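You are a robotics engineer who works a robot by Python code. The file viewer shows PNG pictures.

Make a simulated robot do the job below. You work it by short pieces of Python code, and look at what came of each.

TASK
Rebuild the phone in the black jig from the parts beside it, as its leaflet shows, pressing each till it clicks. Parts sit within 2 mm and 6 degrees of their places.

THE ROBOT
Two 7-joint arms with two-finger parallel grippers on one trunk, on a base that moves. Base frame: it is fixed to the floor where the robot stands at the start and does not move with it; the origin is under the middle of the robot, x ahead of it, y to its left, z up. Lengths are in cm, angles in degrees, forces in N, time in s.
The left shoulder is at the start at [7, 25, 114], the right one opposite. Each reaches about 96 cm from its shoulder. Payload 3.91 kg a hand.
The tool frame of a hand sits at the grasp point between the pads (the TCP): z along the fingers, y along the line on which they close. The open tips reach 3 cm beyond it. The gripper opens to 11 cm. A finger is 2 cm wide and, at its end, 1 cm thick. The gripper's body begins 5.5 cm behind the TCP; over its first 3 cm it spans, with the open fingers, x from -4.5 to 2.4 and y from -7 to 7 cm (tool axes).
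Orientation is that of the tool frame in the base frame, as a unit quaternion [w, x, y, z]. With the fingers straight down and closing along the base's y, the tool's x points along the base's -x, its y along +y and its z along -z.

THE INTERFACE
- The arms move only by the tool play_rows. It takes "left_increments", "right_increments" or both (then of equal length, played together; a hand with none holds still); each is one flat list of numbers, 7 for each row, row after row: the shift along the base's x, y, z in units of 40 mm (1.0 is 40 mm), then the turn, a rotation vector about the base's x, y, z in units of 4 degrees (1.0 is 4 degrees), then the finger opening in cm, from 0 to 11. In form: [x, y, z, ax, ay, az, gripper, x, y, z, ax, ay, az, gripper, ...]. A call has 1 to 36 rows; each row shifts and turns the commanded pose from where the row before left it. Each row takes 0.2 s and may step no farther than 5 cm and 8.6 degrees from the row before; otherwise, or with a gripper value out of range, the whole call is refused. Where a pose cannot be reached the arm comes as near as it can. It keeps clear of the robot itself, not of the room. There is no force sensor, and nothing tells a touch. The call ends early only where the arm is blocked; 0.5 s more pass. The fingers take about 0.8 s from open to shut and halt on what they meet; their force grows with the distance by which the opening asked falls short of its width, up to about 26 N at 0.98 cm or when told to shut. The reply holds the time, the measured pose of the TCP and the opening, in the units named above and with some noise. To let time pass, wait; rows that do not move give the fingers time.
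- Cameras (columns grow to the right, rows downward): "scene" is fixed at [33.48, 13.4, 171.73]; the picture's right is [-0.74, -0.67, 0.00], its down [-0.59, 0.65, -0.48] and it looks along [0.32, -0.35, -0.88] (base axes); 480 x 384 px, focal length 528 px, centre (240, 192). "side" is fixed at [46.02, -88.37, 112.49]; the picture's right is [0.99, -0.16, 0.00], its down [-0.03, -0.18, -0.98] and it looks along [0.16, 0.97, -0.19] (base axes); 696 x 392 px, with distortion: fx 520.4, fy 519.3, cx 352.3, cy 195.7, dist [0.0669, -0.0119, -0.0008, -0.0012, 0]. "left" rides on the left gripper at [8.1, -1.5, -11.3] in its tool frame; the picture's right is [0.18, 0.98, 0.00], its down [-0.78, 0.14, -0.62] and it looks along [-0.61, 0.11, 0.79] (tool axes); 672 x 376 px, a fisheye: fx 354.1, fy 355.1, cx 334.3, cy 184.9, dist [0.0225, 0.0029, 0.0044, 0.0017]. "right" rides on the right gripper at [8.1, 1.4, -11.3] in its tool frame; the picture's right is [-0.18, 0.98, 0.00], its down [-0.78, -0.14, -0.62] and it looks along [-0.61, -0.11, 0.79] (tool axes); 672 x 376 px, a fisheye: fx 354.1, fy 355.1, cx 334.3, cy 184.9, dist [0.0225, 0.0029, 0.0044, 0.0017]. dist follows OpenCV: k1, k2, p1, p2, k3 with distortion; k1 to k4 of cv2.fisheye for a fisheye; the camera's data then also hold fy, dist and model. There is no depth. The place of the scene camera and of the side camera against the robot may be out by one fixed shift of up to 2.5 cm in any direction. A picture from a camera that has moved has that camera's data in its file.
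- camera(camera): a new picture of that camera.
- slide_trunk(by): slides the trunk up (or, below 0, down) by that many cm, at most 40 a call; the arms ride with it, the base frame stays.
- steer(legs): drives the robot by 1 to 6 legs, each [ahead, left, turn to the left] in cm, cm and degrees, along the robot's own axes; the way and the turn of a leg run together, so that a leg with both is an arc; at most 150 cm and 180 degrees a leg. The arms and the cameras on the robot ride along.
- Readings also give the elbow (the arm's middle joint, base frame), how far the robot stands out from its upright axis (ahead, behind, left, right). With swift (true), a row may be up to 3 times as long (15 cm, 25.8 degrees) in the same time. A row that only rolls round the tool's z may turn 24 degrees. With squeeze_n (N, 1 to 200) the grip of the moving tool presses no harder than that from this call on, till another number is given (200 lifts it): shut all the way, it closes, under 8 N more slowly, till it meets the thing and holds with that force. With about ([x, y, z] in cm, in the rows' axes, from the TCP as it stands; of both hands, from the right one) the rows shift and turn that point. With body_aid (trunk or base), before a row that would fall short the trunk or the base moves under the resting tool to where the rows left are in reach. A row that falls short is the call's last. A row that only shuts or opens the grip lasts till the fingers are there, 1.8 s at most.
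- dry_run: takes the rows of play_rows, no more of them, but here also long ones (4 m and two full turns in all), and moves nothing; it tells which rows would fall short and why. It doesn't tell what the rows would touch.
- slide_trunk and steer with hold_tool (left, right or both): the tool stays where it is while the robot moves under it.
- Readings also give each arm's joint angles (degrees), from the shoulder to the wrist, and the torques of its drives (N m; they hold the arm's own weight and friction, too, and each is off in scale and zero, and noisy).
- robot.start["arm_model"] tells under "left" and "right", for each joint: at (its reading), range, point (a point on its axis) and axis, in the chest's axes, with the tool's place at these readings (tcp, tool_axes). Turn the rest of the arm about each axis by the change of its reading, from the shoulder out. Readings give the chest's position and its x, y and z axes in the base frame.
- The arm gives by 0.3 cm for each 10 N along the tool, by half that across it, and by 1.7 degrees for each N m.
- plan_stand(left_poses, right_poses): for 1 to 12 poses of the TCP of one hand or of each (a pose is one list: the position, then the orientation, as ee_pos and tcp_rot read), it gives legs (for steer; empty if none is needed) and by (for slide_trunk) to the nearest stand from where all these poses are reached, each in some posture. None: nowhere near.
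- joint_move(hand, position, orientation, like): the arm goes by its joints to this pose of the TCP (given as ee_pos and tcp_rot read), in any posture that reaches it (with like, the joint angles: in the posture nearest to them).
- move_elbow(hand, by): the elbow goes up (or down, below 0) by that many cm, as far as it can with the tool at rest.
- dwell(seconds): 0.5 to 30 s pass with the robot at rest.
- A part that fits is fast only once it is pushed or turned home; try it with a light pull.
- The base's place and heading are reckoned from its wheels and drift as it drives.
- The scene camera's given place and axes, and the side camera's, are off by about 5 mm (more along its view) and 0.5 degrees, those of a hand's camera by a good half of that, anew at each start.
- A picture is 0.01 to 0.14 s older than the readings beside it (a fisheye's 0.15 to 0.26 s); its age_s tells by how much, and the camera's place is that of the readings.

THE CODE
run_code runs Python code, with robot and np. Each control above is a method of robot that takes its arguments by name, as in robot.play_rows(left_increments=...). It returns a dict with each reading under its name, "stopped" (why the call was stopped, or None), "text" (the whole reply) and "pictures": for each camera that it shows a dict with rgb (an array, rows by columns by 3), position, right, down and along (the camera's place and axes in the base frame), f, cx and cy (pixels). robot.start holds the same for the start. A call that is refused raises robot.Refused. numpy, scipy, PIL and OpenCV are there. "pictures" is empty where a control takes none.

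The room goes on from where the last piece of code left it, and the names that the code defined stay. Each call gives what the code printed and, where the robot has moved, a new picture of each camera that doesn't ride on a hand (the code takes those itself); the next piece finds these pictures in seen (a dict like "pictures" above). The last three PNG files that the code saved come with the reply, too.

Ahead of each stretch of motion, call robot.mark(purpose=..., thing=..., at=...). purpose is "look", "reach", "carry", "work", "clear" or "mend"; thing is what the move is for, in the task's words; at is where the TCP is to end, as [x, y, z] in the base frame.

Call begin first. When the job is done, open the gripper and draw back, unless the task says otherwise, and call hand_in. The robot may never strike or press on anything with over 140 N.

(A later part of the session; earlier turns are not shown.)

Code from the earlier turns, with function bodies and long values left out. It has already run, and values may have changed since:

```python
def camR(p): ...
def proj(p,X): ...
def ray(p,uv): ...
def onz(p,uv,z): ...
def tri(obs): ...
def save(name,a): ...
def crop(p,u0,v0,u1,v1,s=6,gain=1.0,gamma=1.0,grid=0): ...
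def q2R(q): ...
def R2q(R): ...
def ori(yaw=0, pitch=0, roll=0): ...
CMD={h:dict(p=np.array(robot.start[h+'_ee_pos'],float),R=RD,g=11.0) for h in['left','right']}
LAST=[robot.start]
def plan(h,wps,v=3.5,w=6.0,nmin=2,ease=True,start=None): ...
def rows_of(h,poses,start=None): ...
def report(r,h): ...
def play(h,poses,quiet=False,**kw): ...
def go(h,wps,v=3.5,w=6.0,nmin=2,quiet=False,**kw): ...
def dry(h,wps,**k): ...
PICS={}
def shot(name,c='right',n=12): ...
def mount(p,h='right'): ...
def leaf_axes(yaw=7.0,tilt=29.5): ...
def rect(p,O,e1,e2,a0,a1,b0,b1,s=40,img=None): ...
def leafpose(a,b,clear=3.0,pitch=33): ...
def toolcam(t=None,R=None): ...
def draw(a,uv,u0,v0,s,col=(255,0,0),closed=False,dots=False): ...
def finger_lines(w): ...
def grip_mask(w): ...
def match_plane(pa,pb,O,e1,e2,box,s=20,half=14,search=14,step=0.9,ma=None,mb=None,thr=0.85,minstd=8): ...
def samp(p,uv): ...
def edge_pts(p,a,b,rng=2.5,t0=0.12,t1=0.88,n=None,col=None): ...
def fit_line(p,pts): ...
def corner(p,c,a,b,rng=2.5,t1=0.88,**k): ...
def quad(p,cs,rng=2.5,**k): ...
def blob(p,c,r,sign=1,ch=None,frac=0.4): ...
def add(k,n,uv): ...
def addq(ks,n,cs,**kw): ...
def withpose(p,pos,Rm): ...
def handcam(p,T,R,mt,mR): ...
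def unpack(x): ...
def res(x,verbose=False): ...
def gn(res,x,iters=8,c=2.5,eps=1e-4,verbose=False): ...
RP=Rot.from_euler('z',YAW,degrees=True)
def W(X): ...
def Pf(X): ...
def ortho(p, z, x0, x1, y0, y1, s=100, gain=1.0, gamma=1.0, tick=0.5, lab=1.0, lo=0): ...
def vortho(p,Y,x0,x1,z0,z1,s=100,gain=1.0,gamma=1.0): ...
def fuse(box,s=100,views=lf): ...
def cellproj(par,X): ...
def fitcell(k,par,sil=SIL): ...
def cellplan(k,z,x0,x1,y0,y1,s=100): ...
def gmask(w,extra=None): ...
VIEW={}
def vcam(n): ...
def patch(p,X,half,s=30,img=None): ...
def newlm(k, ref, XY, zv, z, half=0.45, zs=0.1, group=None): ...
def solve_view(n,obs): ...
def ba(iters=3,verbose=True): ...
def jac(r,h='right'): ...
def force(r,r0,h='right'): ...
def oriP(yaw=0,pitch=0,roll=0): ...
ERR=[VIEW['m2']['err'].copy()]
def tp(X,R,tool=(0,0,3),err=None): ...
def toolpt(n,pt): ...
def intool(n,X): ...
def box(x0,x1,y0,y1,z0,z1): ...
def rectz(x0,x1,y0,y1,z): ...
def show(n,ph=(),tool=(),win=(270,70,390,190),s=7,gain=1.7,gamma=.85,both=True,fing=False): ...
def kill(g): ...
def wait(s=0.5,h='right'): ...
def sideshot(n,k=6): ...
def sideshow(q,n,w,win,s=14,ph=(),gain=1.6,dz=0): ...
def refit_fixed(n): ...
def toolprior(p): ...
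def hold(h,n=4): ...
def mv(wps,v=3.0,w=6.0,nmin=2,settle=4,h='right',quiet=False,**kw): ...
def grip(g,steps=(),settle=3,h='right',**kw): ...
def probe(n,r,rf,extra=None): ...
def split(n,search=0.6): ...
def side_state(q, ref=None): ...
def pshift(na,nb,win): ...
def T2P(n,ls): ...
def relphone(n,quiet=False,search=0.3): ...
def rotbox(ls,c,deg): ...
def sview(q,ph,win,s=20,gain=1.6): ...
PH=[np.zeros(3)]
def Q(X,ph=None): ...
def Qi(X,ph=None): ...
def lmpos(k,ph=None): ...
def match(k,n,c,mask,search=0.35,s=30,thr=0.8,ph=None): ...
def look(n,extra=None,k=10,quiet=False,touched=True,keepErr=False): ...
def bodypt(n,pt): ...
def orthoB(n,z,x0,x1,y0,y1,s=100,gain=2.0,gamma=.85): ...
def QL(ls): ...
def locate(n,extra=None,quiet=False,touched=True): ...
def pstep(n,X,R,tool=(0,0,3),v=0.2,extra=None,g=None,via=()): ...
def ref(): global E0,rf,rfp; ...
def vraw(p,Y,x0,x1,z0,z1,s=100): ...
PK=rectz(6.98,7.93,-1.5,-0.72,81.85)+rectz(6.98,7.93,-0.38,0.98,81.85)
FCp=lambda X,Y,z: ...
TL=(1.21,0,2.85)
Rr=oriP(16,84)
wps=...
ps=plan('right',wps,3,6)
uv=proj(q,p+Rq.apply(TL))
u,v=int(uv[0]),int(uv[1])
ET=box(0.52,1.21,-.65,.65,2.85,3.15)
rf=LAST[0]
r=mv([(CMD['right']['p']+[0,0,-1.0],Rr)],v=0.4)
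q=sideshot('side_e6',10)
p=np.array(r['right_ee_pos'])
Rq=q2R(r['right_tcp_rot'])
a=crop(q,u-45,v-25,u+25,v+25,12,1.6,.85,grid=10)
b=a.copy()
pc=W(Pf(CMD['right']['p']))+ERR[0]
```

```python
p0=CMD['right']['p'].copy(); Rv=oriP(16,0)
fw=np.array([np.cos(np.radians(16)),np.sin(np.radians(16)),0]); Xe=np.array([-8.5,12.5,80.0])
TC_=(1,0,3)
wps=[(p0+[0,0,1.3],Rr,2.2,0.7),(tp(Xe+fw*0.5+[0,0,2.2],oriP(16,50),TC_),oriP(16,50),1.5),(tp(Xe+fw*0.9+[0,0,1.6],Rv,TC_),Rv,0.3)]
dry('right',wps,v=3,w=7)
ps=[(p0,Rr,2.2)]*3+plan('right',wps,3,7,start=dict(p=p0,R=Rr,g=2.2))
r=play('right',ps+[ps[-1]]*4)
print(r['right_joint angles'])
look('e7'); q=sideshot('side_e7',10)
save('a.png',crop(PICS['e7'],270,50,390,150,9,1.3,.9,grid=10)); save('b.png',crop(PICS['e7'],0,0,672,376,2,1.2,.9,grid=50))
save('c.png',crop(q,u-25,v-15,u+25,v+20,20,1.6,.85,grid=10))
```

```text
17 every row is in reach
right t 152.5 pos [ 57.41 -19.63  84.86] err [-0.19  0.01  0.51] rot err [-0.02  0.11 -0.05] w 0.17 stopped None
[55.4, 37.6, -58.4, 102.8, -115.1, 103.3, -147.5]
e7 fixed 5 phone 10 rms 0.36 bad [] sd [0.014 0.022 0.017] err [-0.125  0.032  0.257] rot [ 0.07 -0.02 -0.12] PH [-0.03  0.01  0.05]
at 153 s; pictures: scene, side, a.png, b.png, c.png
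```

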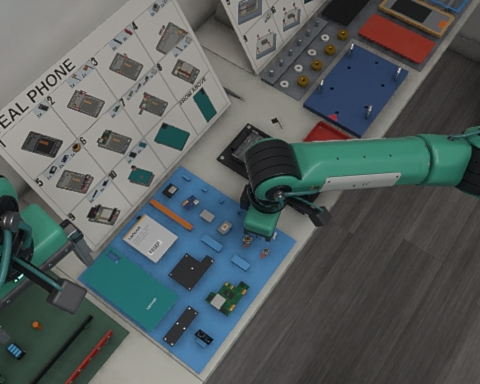

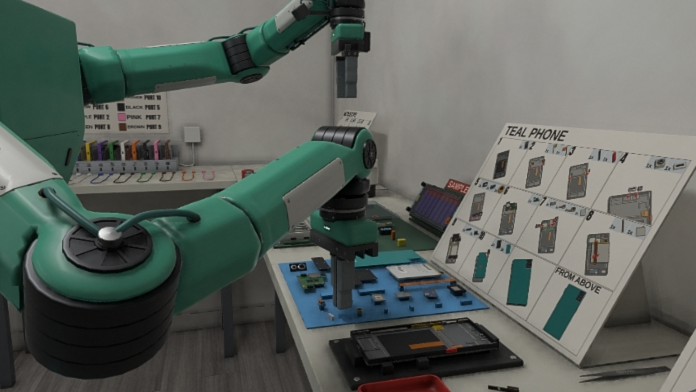

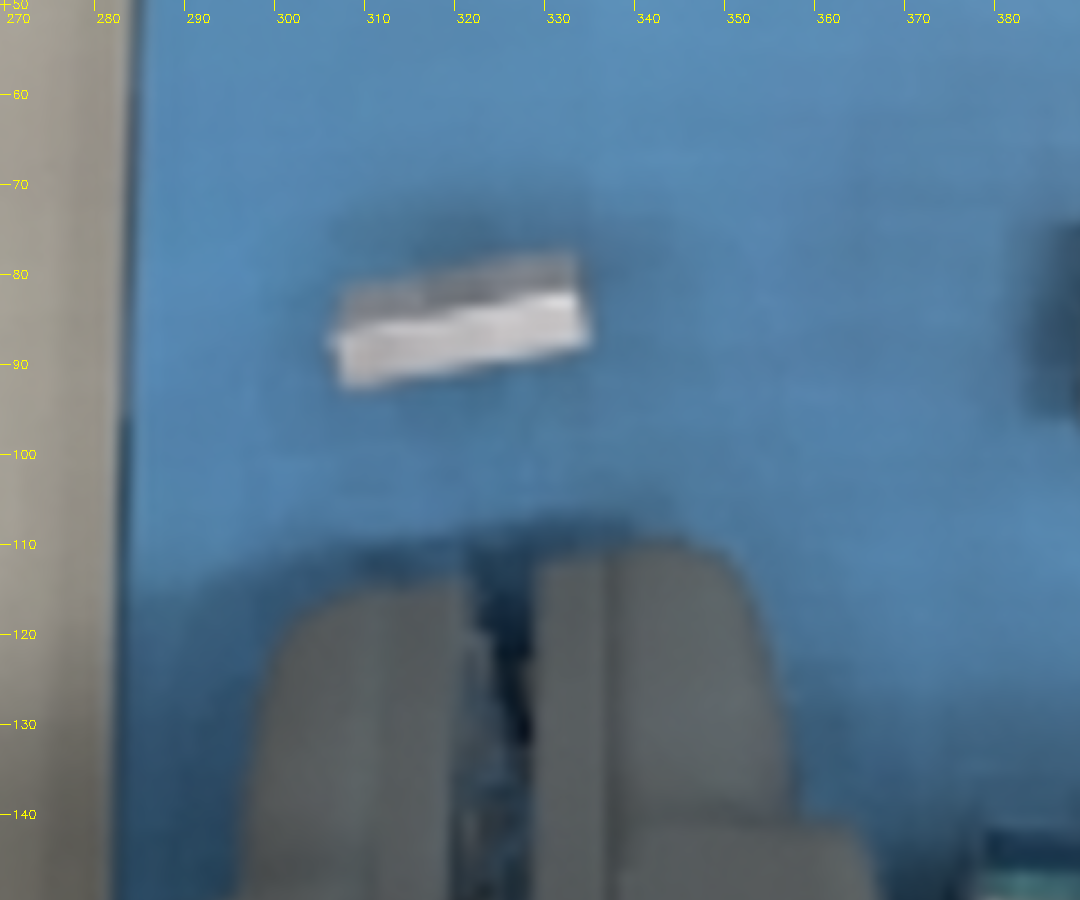

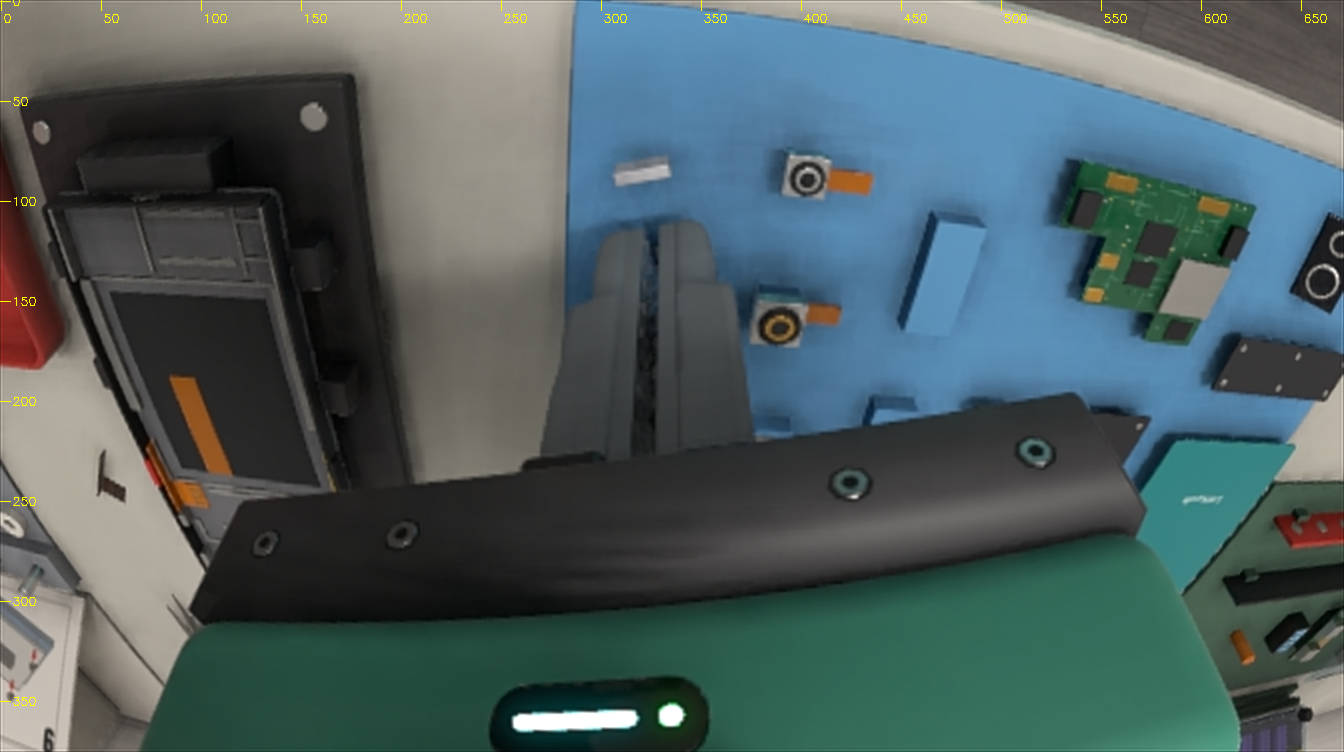

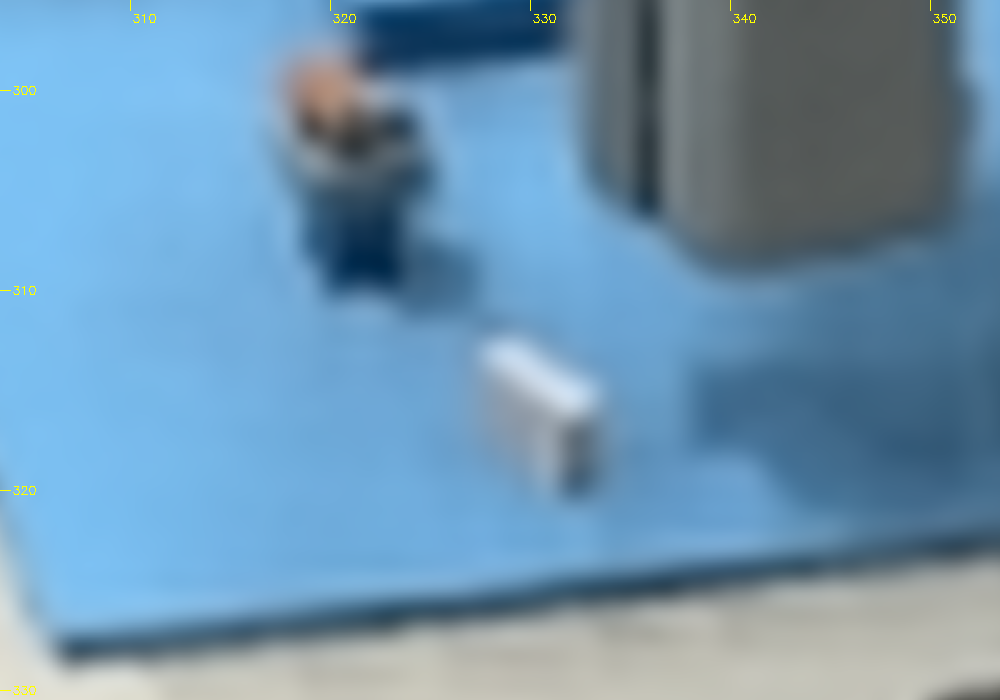

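```python
c=vcam('e7'); Xe=Pf(onz(c,np.array([320.7,87.2]),80.72)); print(Xe.round(3),intool('e7',Xe).round(2))
Xe0=np.array([Xe[0],Xe[1],0]); TN=(1,0,3.12)
wps=[(tp(Xe0+fw*0.5+[0,0,80.45],Rv,TN),Rv,None,0.7),(tp(Xe0-fw*0.25+[0,0,80.45],Rv,TN),Rv,None,0.25),(tp(Xe0-fw*0.25+[0,0,81.3],Rv,TN),Rv,1.9,0.5)]
r=mv(wps)
look('e8'); q=sideshot('side_e8',10)
save('a.png',crop(PICS['e8'],270,50,390,150,9,1.3,.9,grid=10))
```

```text
[-8.522 12.48  80.72 ] [ 1.89 -0.04  3.89]
right t 155.2 pos [ 56.31 -20.03  84.53] err [-0.25  0.07  0.37] rot err [ 0.09  0.13 -0.05] w 1.94 stopped None
e8 fixed 3 phone 8 rms 0.38 bad ['nL'] sd [0.019 0.024 0.026] err [-0.137  0.11   0.234] rot [ 0.12  0.06 -0.11] PH [-0.04  0.03  0.13]
at 155 s; pictures: scene, side, a.png
```

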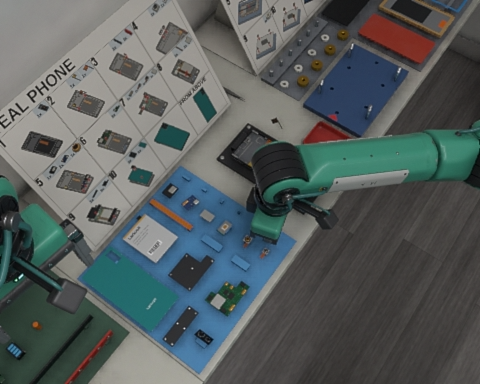

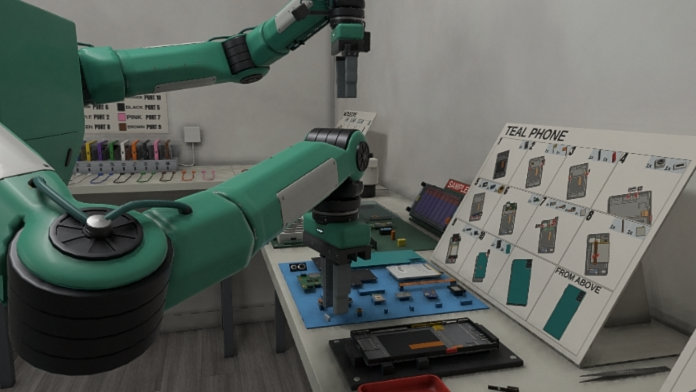

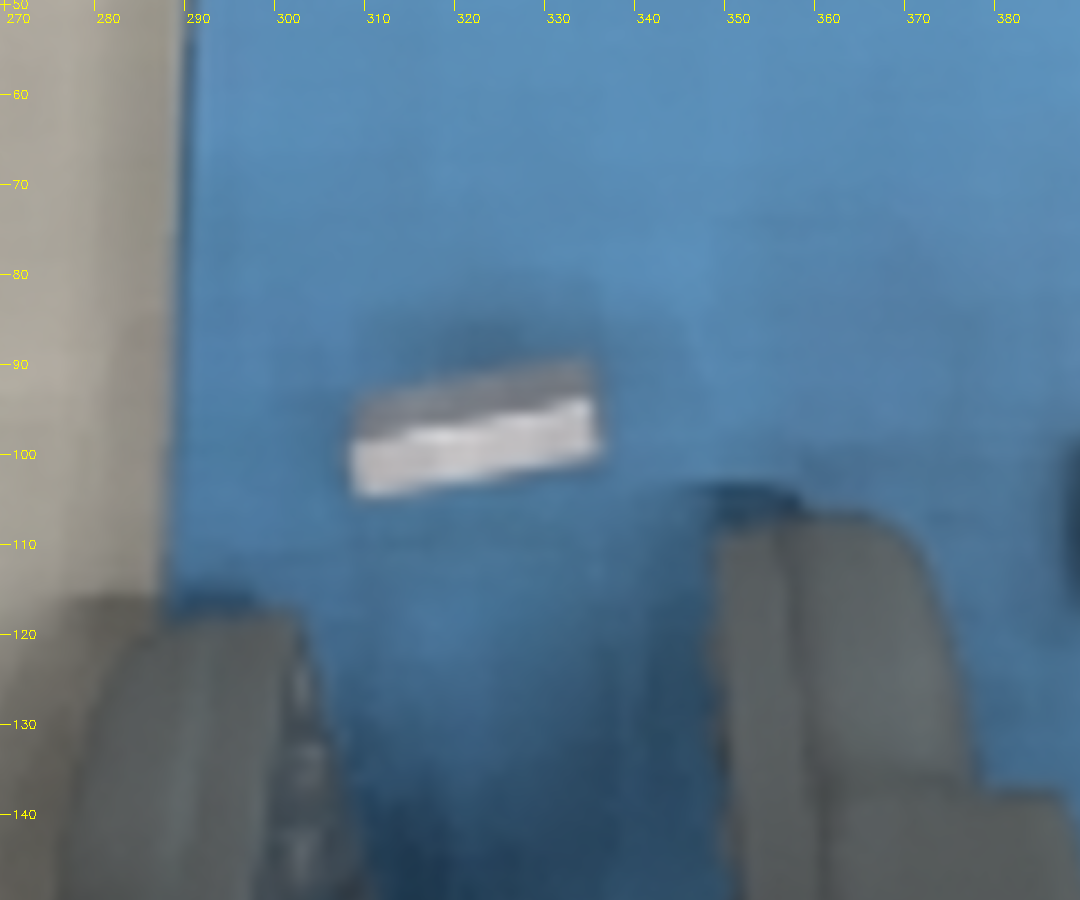

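```python
c=vcam('e8'); Xe2=Pf(onz(c,np.array([322.3,99.2]),80.72)); print(Xe2.round(3),intool('e8',Xe2).round(2),(Xe2-Xe)@fw)
print(toolpt('e8',TN))
save('a.png',np.hstack([ortho(vcam(n),80.72,-10.3,-7.3,11,14,200,1.2,.9) for n in('e7','e8')]))
save('c.png',np.hstack([crop(PICS[n],u-20,v-10,u+15,v+20,20,1.6,.85,grid=10) for n in('side_e7','side_e8')]))
```

```text
[-9.123 12.334 80.72 ] [ 1.38 -0.06  3.68] -0.6177785864857133
[-8.77737399 12.49793646 81.27688666]
at 155 s; pictures: a.png, c.png
```

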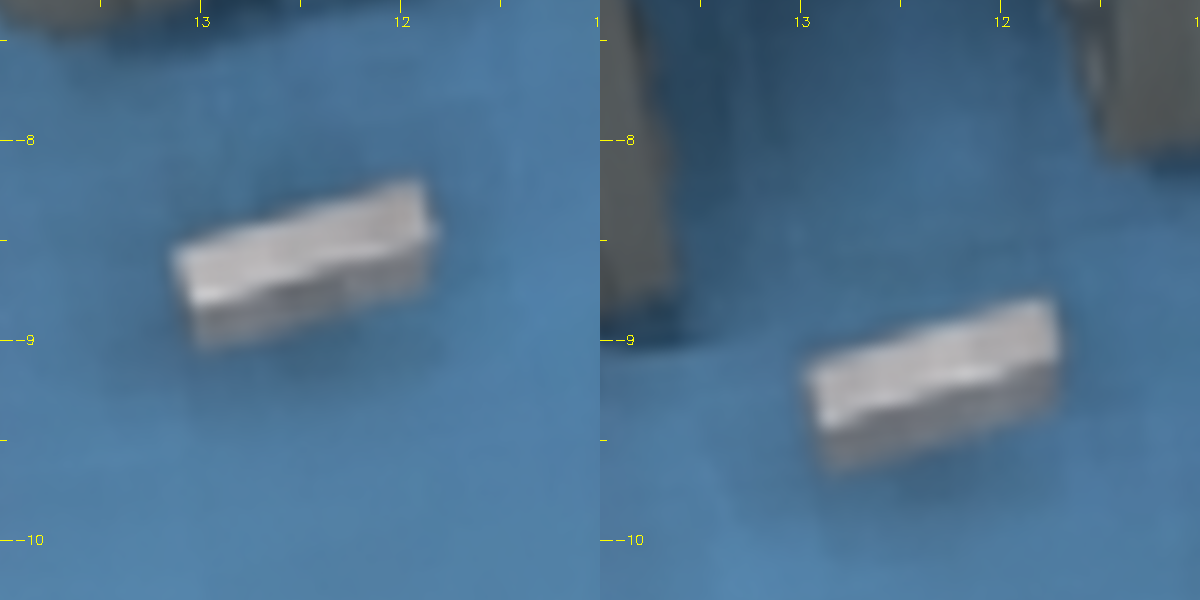

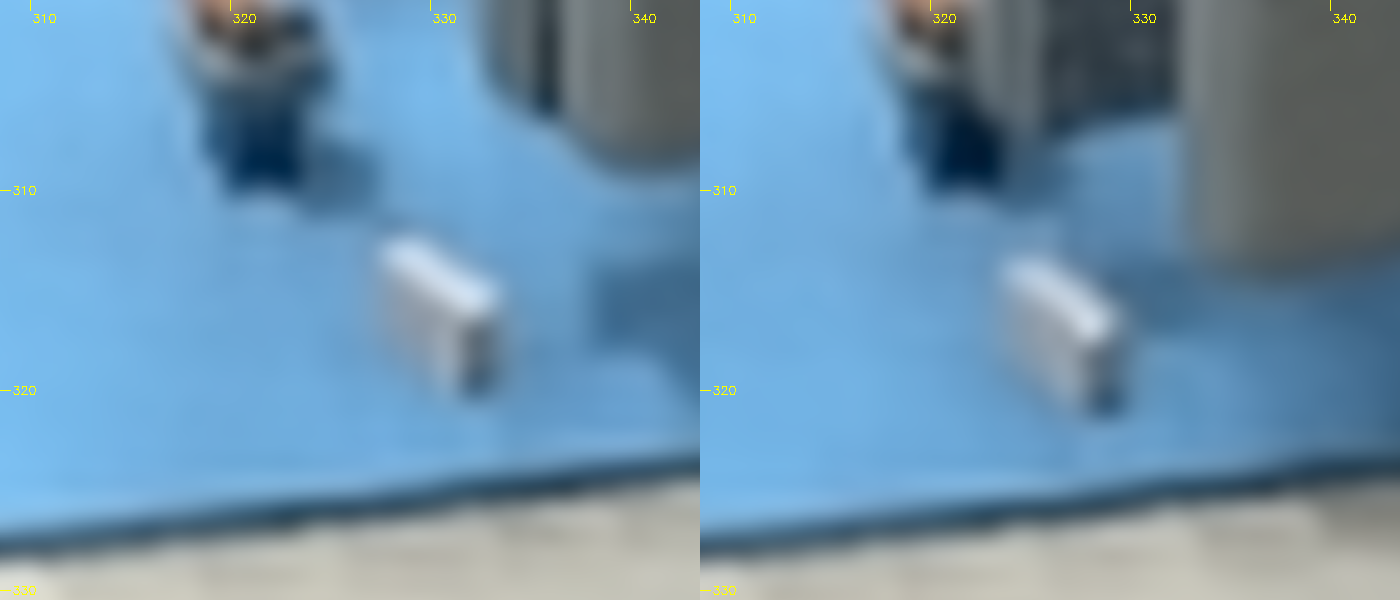

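```python
Xe0=np.array([Xe2[0],Xe2[1],0]); TG=(0.62,0,3.12)
robot.mark(purpose='mend',thing='earpiece (lay it slot up)',at=list(tp(Xe0+[0,0,80.28],Rv,TG)))
r=mv([(tp(Xe0+[0,0,80.28],Rv,TG),Rv)],v=0.6,settle=1,quiet=True)
r=grip(0,settle=3,squeeze_n=6)
look('e9',quiet=True,keepErr=True)
print(intool('e9',Xe2).round(2))
ES=box(0.47,0.77,-.65,.65,2.68,3.38)
save('a.png',show('e9',(),ES,win=(290,85,370,145),s=9,gain=1.5,fing=True))
```

```text
right t 158.3 pos [ 55.7  -20.37  83.59] err [-0.18  0.06  0.42] rot err [ 0.16  0.38 -0.05] w 1.27 stopped None
[0.62 0.05 2.72]
at 158 s; pictures: scene, side, a.png
```

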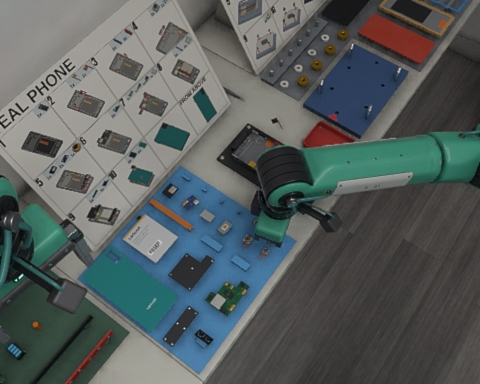

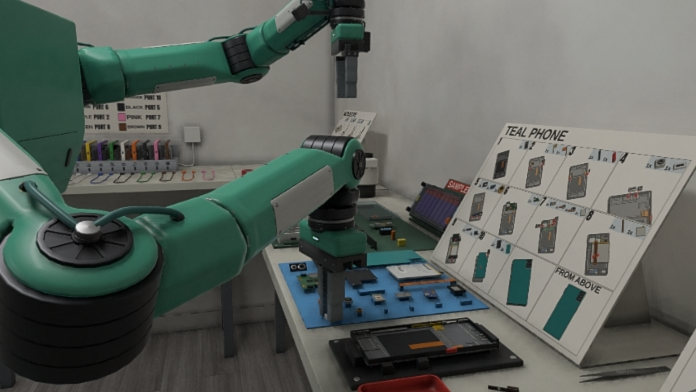

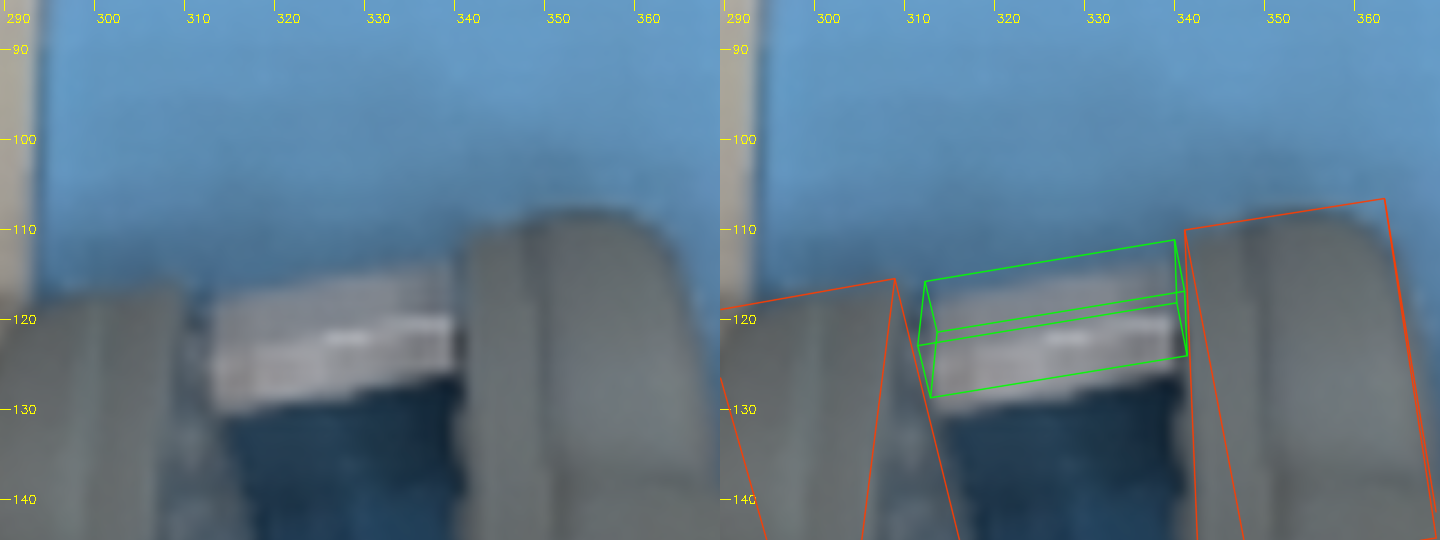

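```python
PV=(0.70,0,3.38); Xp=toolpt('e9',PV); print(Xp)
Xp=np.array([Xp[0],Xp[1],80.25]); Rt=oriP(16,42)
wps=[(tp(Xp,oriP(16,a),PV),oriP(16,a)) for a in(6,13,20,27,34,39,42)]
r=play('right',[(p,Rq,0) for p,Rq in wps]+[(wps[-1][0],Rt,0)]*2+[(wps[-1][0],Rt,2.0)]*3,quiet=True)
Xf=Xp-fw*0.35
r=mv([(tp([Xf[0],Xf[1],80.9],oriP(16,30),(1,0,3.12)),oriP(16,30)),(tp([Xf[0],Xf[1],81.2],Rv,(-0.5,0,3.12)),Rv)],v=1.0,w=7)
look('e10'); q=sideshot('side_e10',10)
save('a.png',crop(PICS['e10'],270,70,390,170,9,1.3,.9,grid=10))
save('b.png',ortho(vcam('e10'),80.33,-11.3,-8.3,10.8,13.8,250,1.2,.9))
```

```text
[-9.1911491  12.27116828 80.06119942]
right t 164.8 pos [ 54.42 -21.09  84.48] err [-0.04 -0.03  0.39] rot err [0.18 0.27 0.06] w 2.12 stopped None
e10 fixed 3 phone 5 rms 0.22 bad ['nD', 'nL'] sd [0.019 0.023 0.024] err [-0.135  0.131  0.232] rot [0.08 0.22 0.09] PH [-0.04  0.02 -0.08]
at 165 s; pictures: scene, side, a.png, b.png
```

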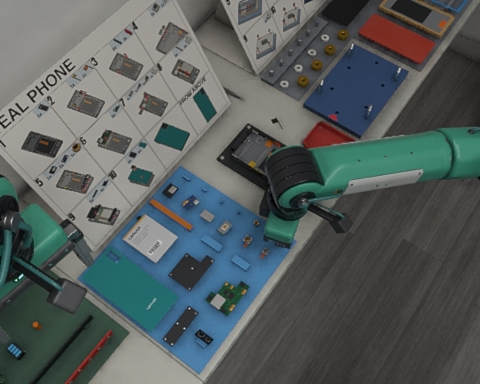

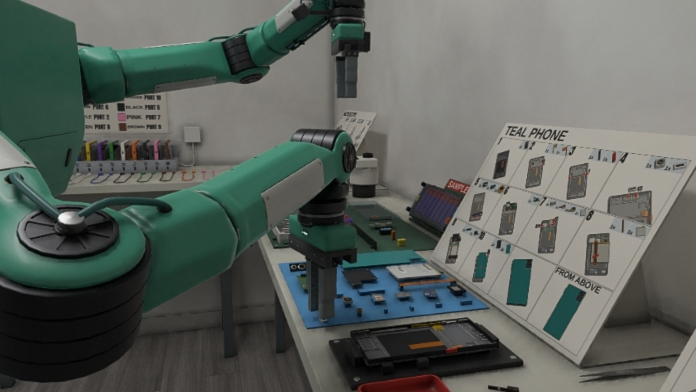

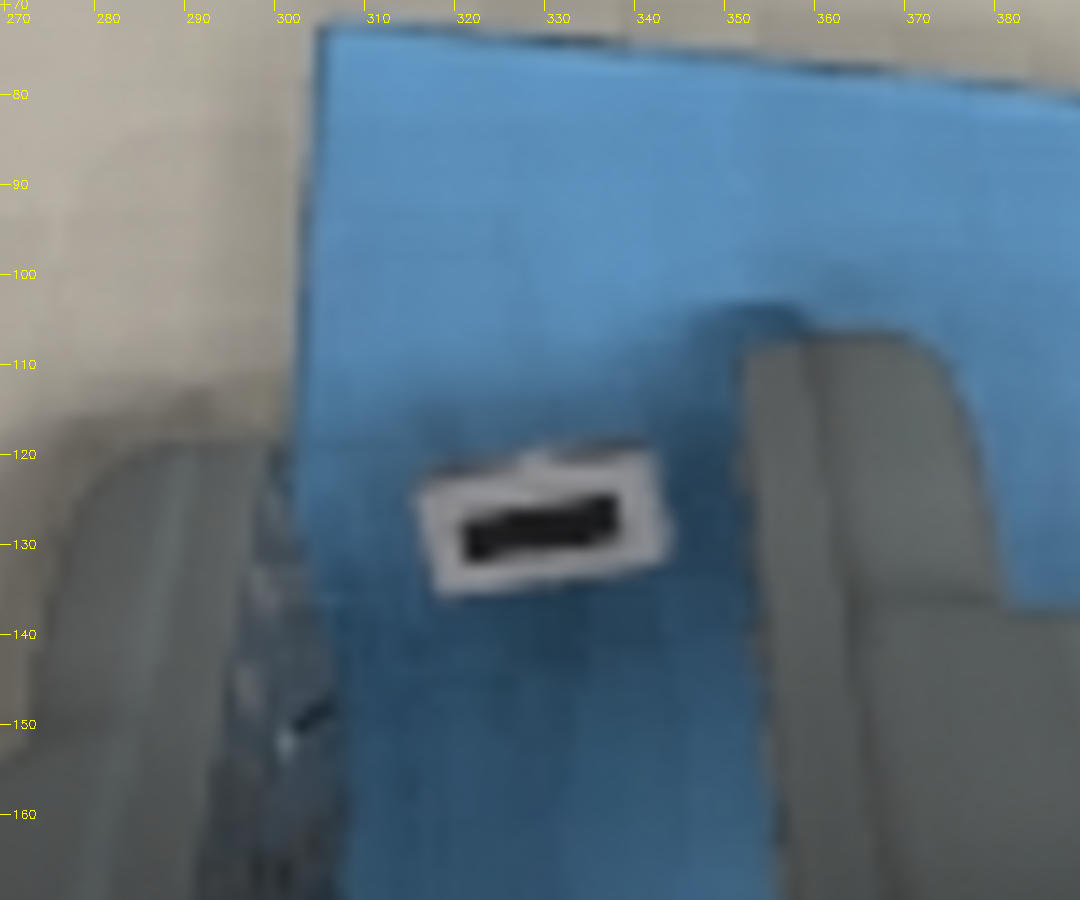

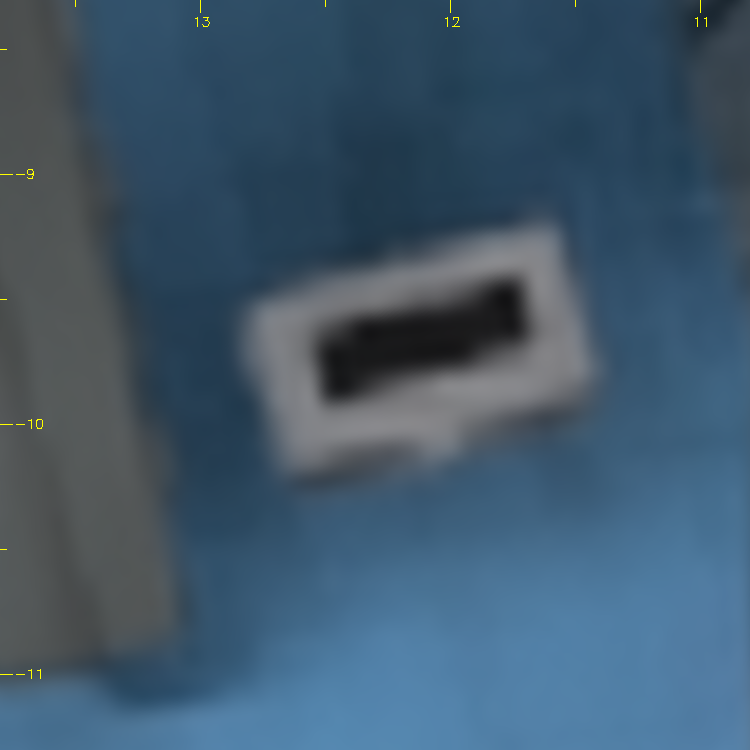

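```python
Rv=oriP(14.5,0); TG=(-0.6,0,3.12)
robot.mark(purpose='reach',thing='earpiece',at=list(tp((-9.68,12.12,80.16),Rv,TG)))
r=mv([(tp((-9.68,12.12,80.16),Rv,TG),Rv)],v=0.5,settle=3,quiet=True)
look('e11'); print(intool('e11',(-9.68,12.12,80.33)).round(2))
ET=box(-0.95,-0.25,-.65,.65,2.95,3.25)
save('a.png',show('e11',(),ET,win=(290,105,370,165),s=9,gain=1.6,fing=True))
```

```text
e11 fixed 3 phone 3 rms 0.19 bad ['nD'] sd [0.02  0.023 0.023] err [-0.128  0.107  0.183] rot [0.12 0.17 0.1 ] PH [-0.02  0.02 -0.18]
[-0.61  0.02  2.9 ]
at 167 s; pictures: scene, side, a.png
```

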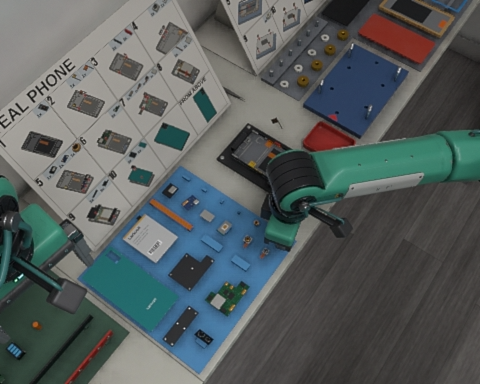

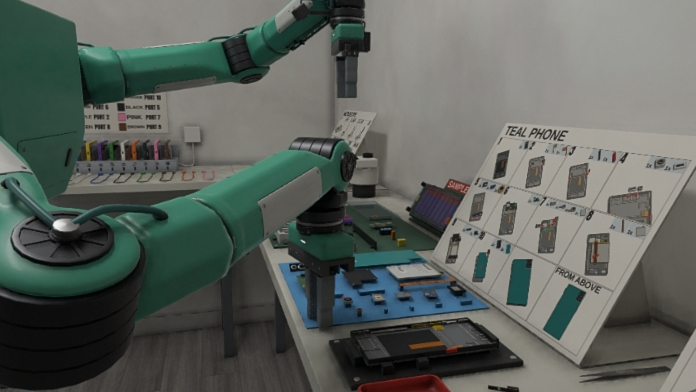

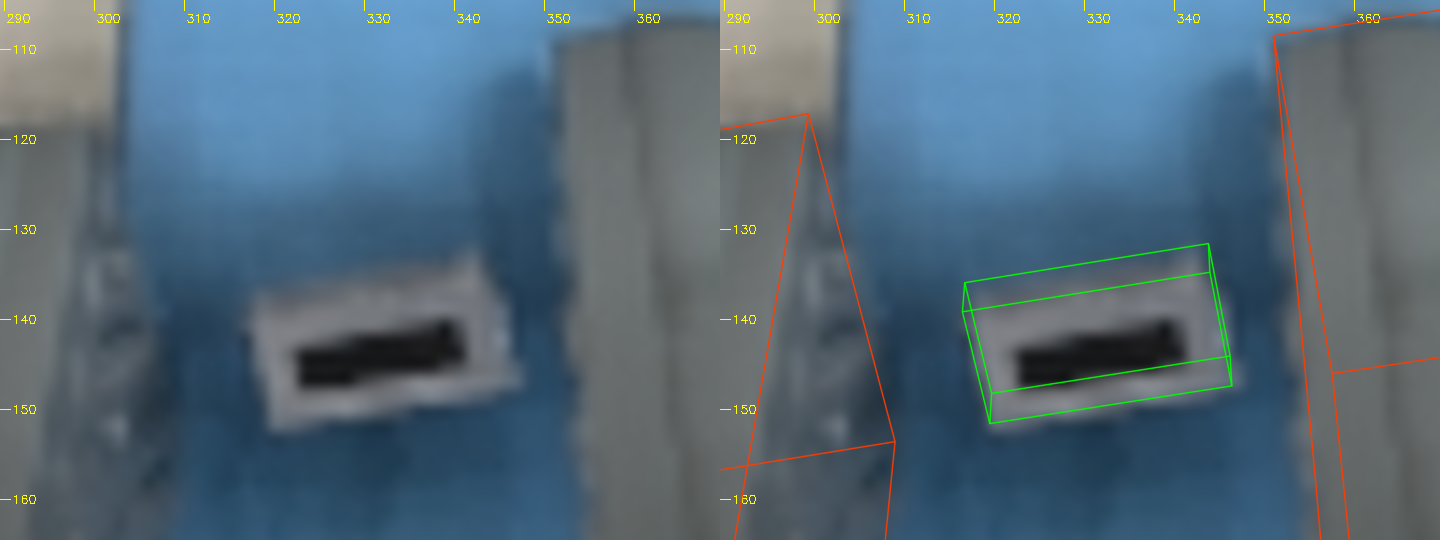

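```python
r=grip(0,settle=3,squeeze_n=6)
shot('e12',n=8); VIEW['e12']=dict(VIEW['e11'],w=r['right_width']+0.2)
PT=(-0.62,0,3.2); ET=box(-0.97,-0.27,-.65,.65,2.9,3.2); EX=[(x,y,z) for x in(-1,-0.2) for y in(-.7,.7) for z in(2.8,3.3)]
a=show('e12',(),ET,win=(290,105,380,165),s=9,gain=1.9,fing=True)
if 1.1<r['right_width']<1.4:
    Rp=oriP(0,0)
    robot.mark(purpose='carry',thing='earpiece',at=list(tp(Q((7.42,0.3,81.95)),Rp,PT)))
    r=mv([(tp((-9.6,12.1,81.2),Rv,PT),Rv,None,1.0),(tp((-7,10.3,83.1),oriP(12),PT),oriP(12),None,2.5),(tp(Q((6.3,1.0,83.1)),Rp,PT),Rp,None,3.5),(tp(Q((7.38,0.3,82.6)),Rp,PT),Rp,None,1.0)])
    look('e13',extra=EX); print('part',bodypt('e13',PT).round(3))
    save('a.png',np.vstack([a,show('e13',QL(PK),ET,win=(290,105,380,165),s=9,gain=2.2,fing=True)]))
else: save('a.png',a)
```

```text
right t 168.3 pos [ 53.95 -21.14  83.49] err [-0.26  0.03  0.44] rot err [-0.25  0.07  0.03] w 1.25 stopped None
right t 171.8 pos [ 72.16 -30.85  85.84] err [-0.21  0.07  0.22] rot err [-0.01  0.11  0.22] w 1.26 stopped None
e13 fixed 6 phone 6 rms 0.33 bad ['shFL'] sd [0.024 0.028 0.03 ] err [-0.058  0.058  0.221] rot [-0.03  0.09  0.24] PH [-0.02  0.03  0.04]
part [ 7.442  0.213 82.637]
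at 172 s; pictures: scene, side, a.png
```

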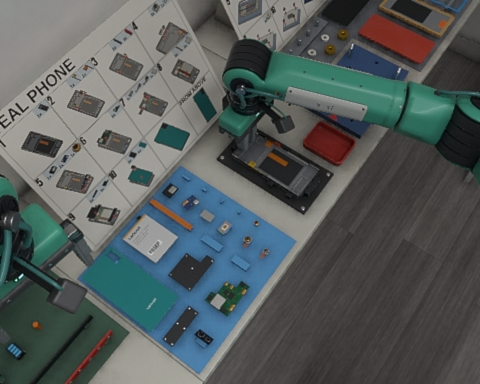

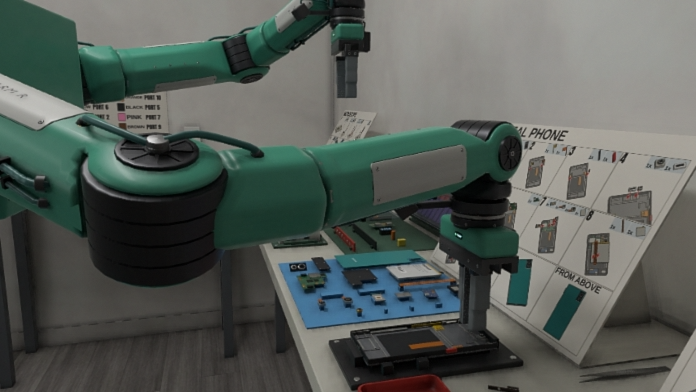

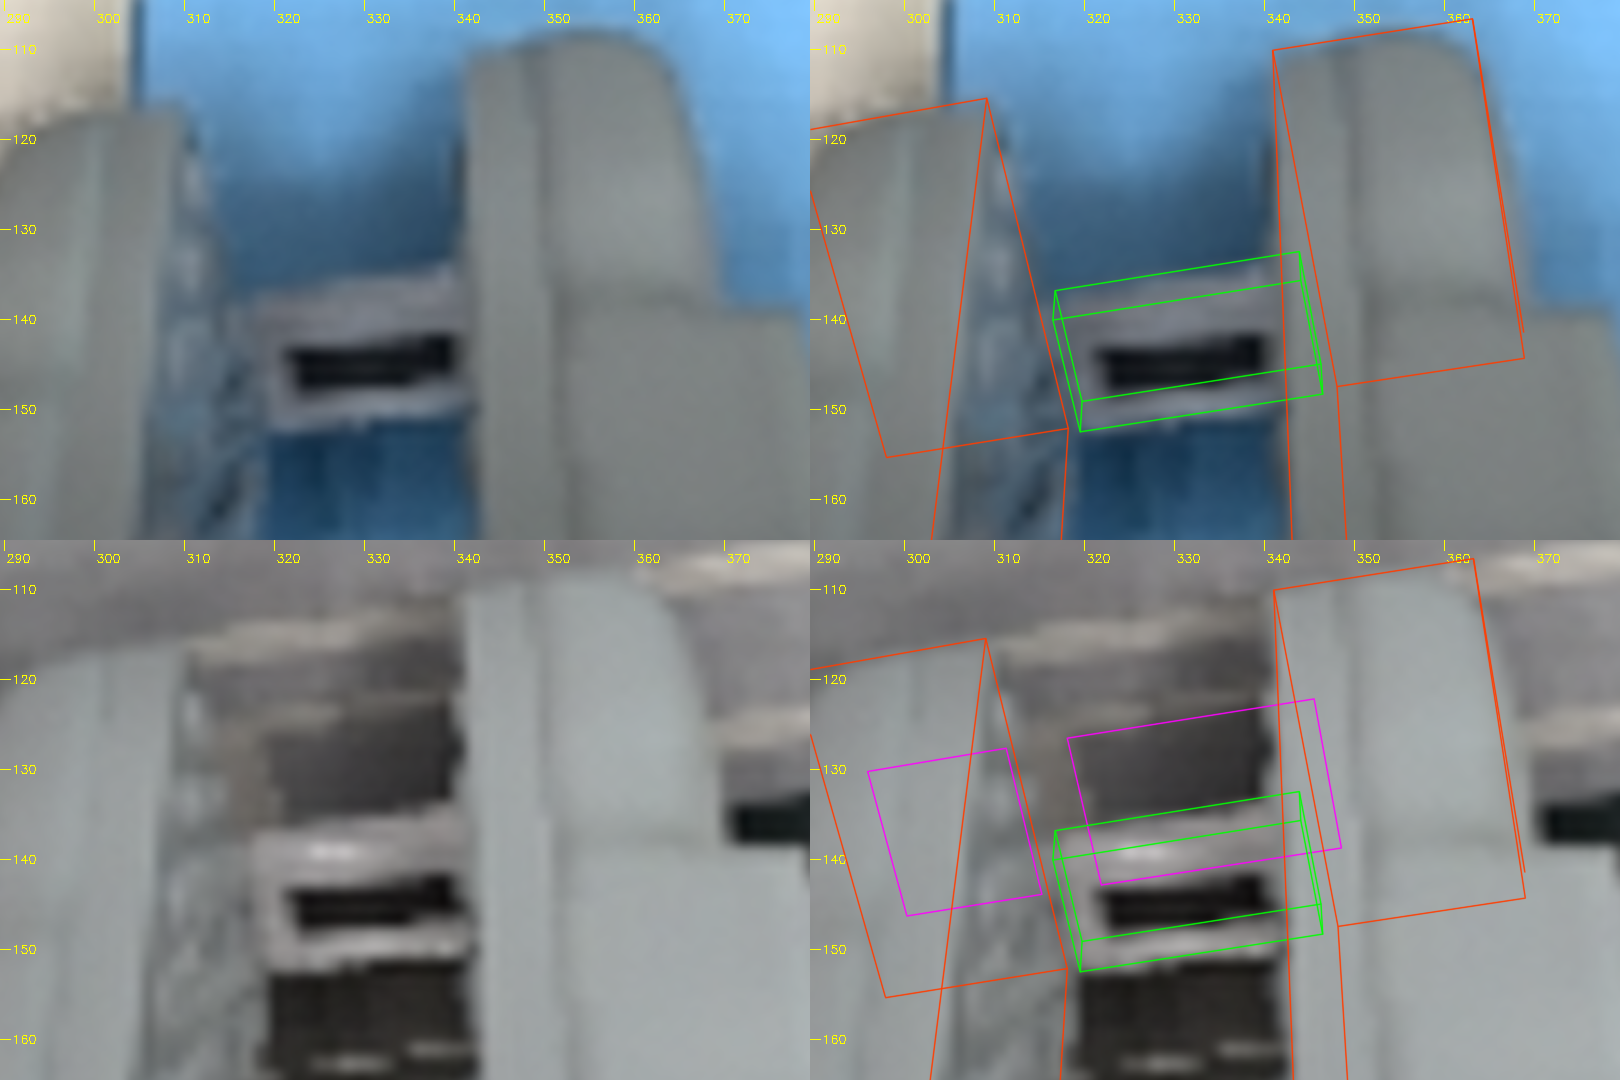

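```python
ref()
r=pstep('e14',(7.38,0.32,81.98),Rp,PT,v=0.3,extra=EX)
save('a.png',show('e14',QL(PK+rectz(6.4,6.52,-1.5,3.15,81.8)),ET,win=(290,105,380,165),s=9,gain=2.4,fing=True))
```

```text
e14 cmd [ 7.38  0.32 81.98] F [-0.3  0.2 -0.6] pt on body [ 7.383  0.301 82.051] read gave [ 0.09 -0.13  0.25] w 1.26 PH [-0.02  0.02  0.02]
at 174 s; pictures: scene, side, a.png
```

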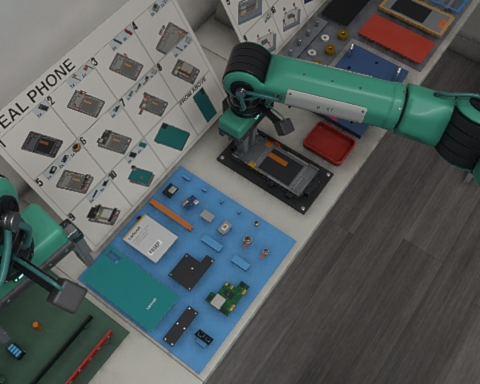

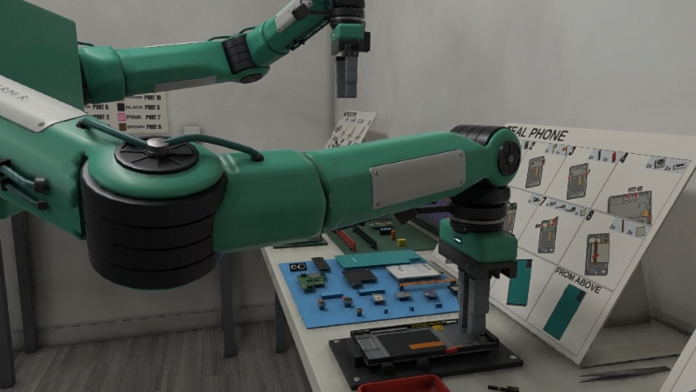

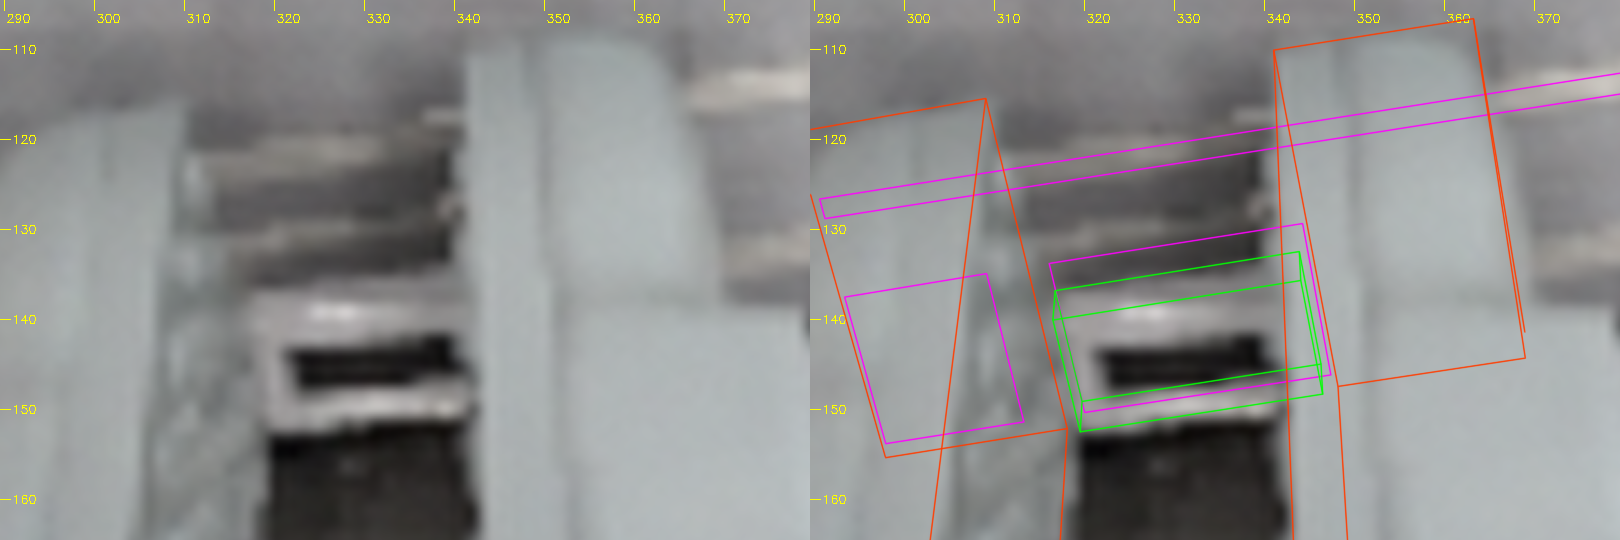

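```python
p0=CMD['right']['p']+RP.apply([0,0.02,-0.07])
r=play('right',[(p0,Rp,0)]*3+[(p0,Rp,1.9)]*3+[(p0+[0,0,0.2],Rp,1.9)]+[(p0+[0,0,0.45],Rp,1.9)]*5)
look('e15')
save('a.png',orthoB('e15',82.05,6,8.5,-2,1.8,250,2.4))
```

```text
right t 176.4 pos [ 72.11 -30.62  85.74] err [-0.18  0.18  0.4 ] rot err [-0.12  0.11  0.22] w 1.94 stopped None
e15 fixed 5 phone 6 rms 0.29 bad ['shFL'] sd [0.027 0.035 0.033] err [-0.051  0.124  0.232] rot [-0.12  0.09  0.2 ] PH [-0.01 -0.03 -0.68]
at 176 s; pictures: scene, side, a.png
```

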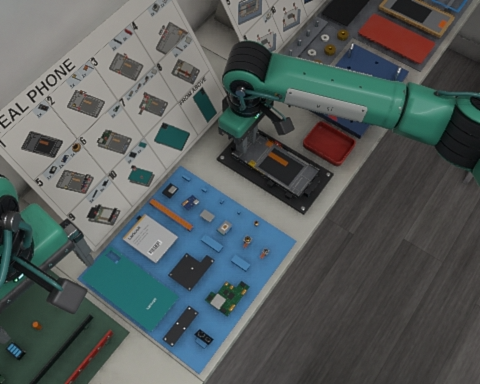

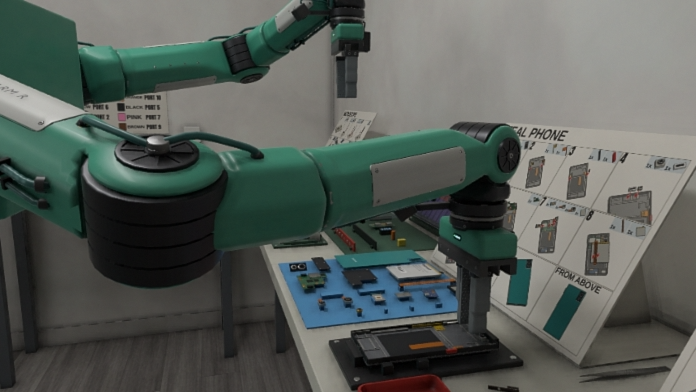

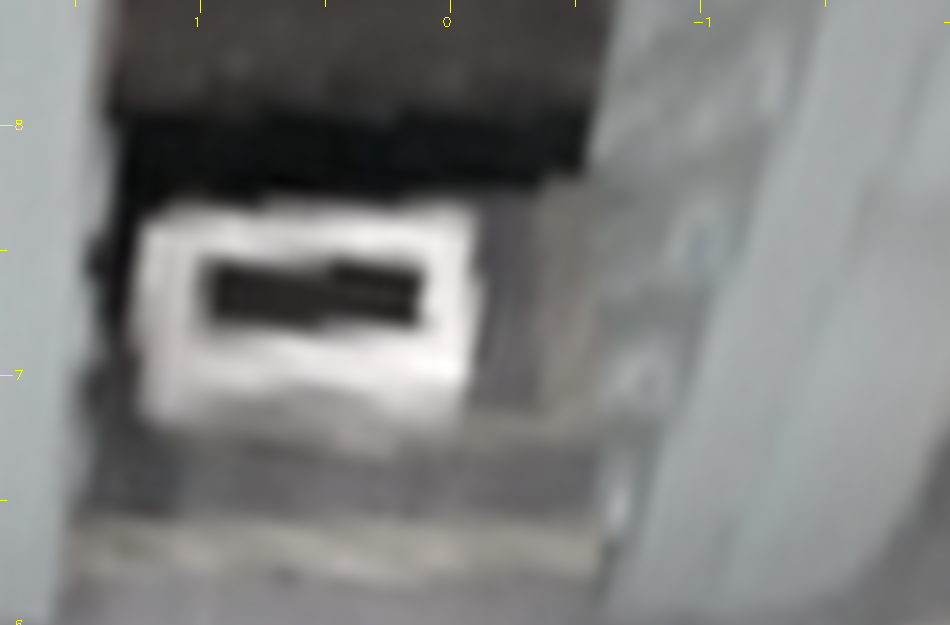

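```python
ref(); Rp=oriP(PH[0][2],0); TT=(0,0,3.12)
robot.mark(purpose='mend',thing='earpiece',at=list(tp(Q((6.82,-0.5,81.97)),Rp,TT)))
r=mv([(tp(Q((6.66,-0.08,82.45)),Rp,TT),Rp,2.9,0.3),(tp(Q((6.66,-0.08,82.45)),Rp,TT),Rp,2.9),(tp(Q((6.66,-0.08,81.97)),Rp,TT),Rp,2.9,0.3)],quiet=True)
look('e16'); print(bodypt('e16',TT).round(3),r['right_width'])
save('a.png',orthoB('e16',82.05,6,8.5,-2,1.8,250,2.4))
```

```text
e16 fixed 4 phone 6 rms 0.27 bad [] sd [0.028 0.037 0.033] err [-0.07   0.089  0.232] rot [-0.01  0.33 -0.13] PH [-0.02 -0.05 -0.79]
[ 6.633e+00 -8.000e-02  8.197e+01] 2.93
at 179 s; pictures: scene, side, a.png
```

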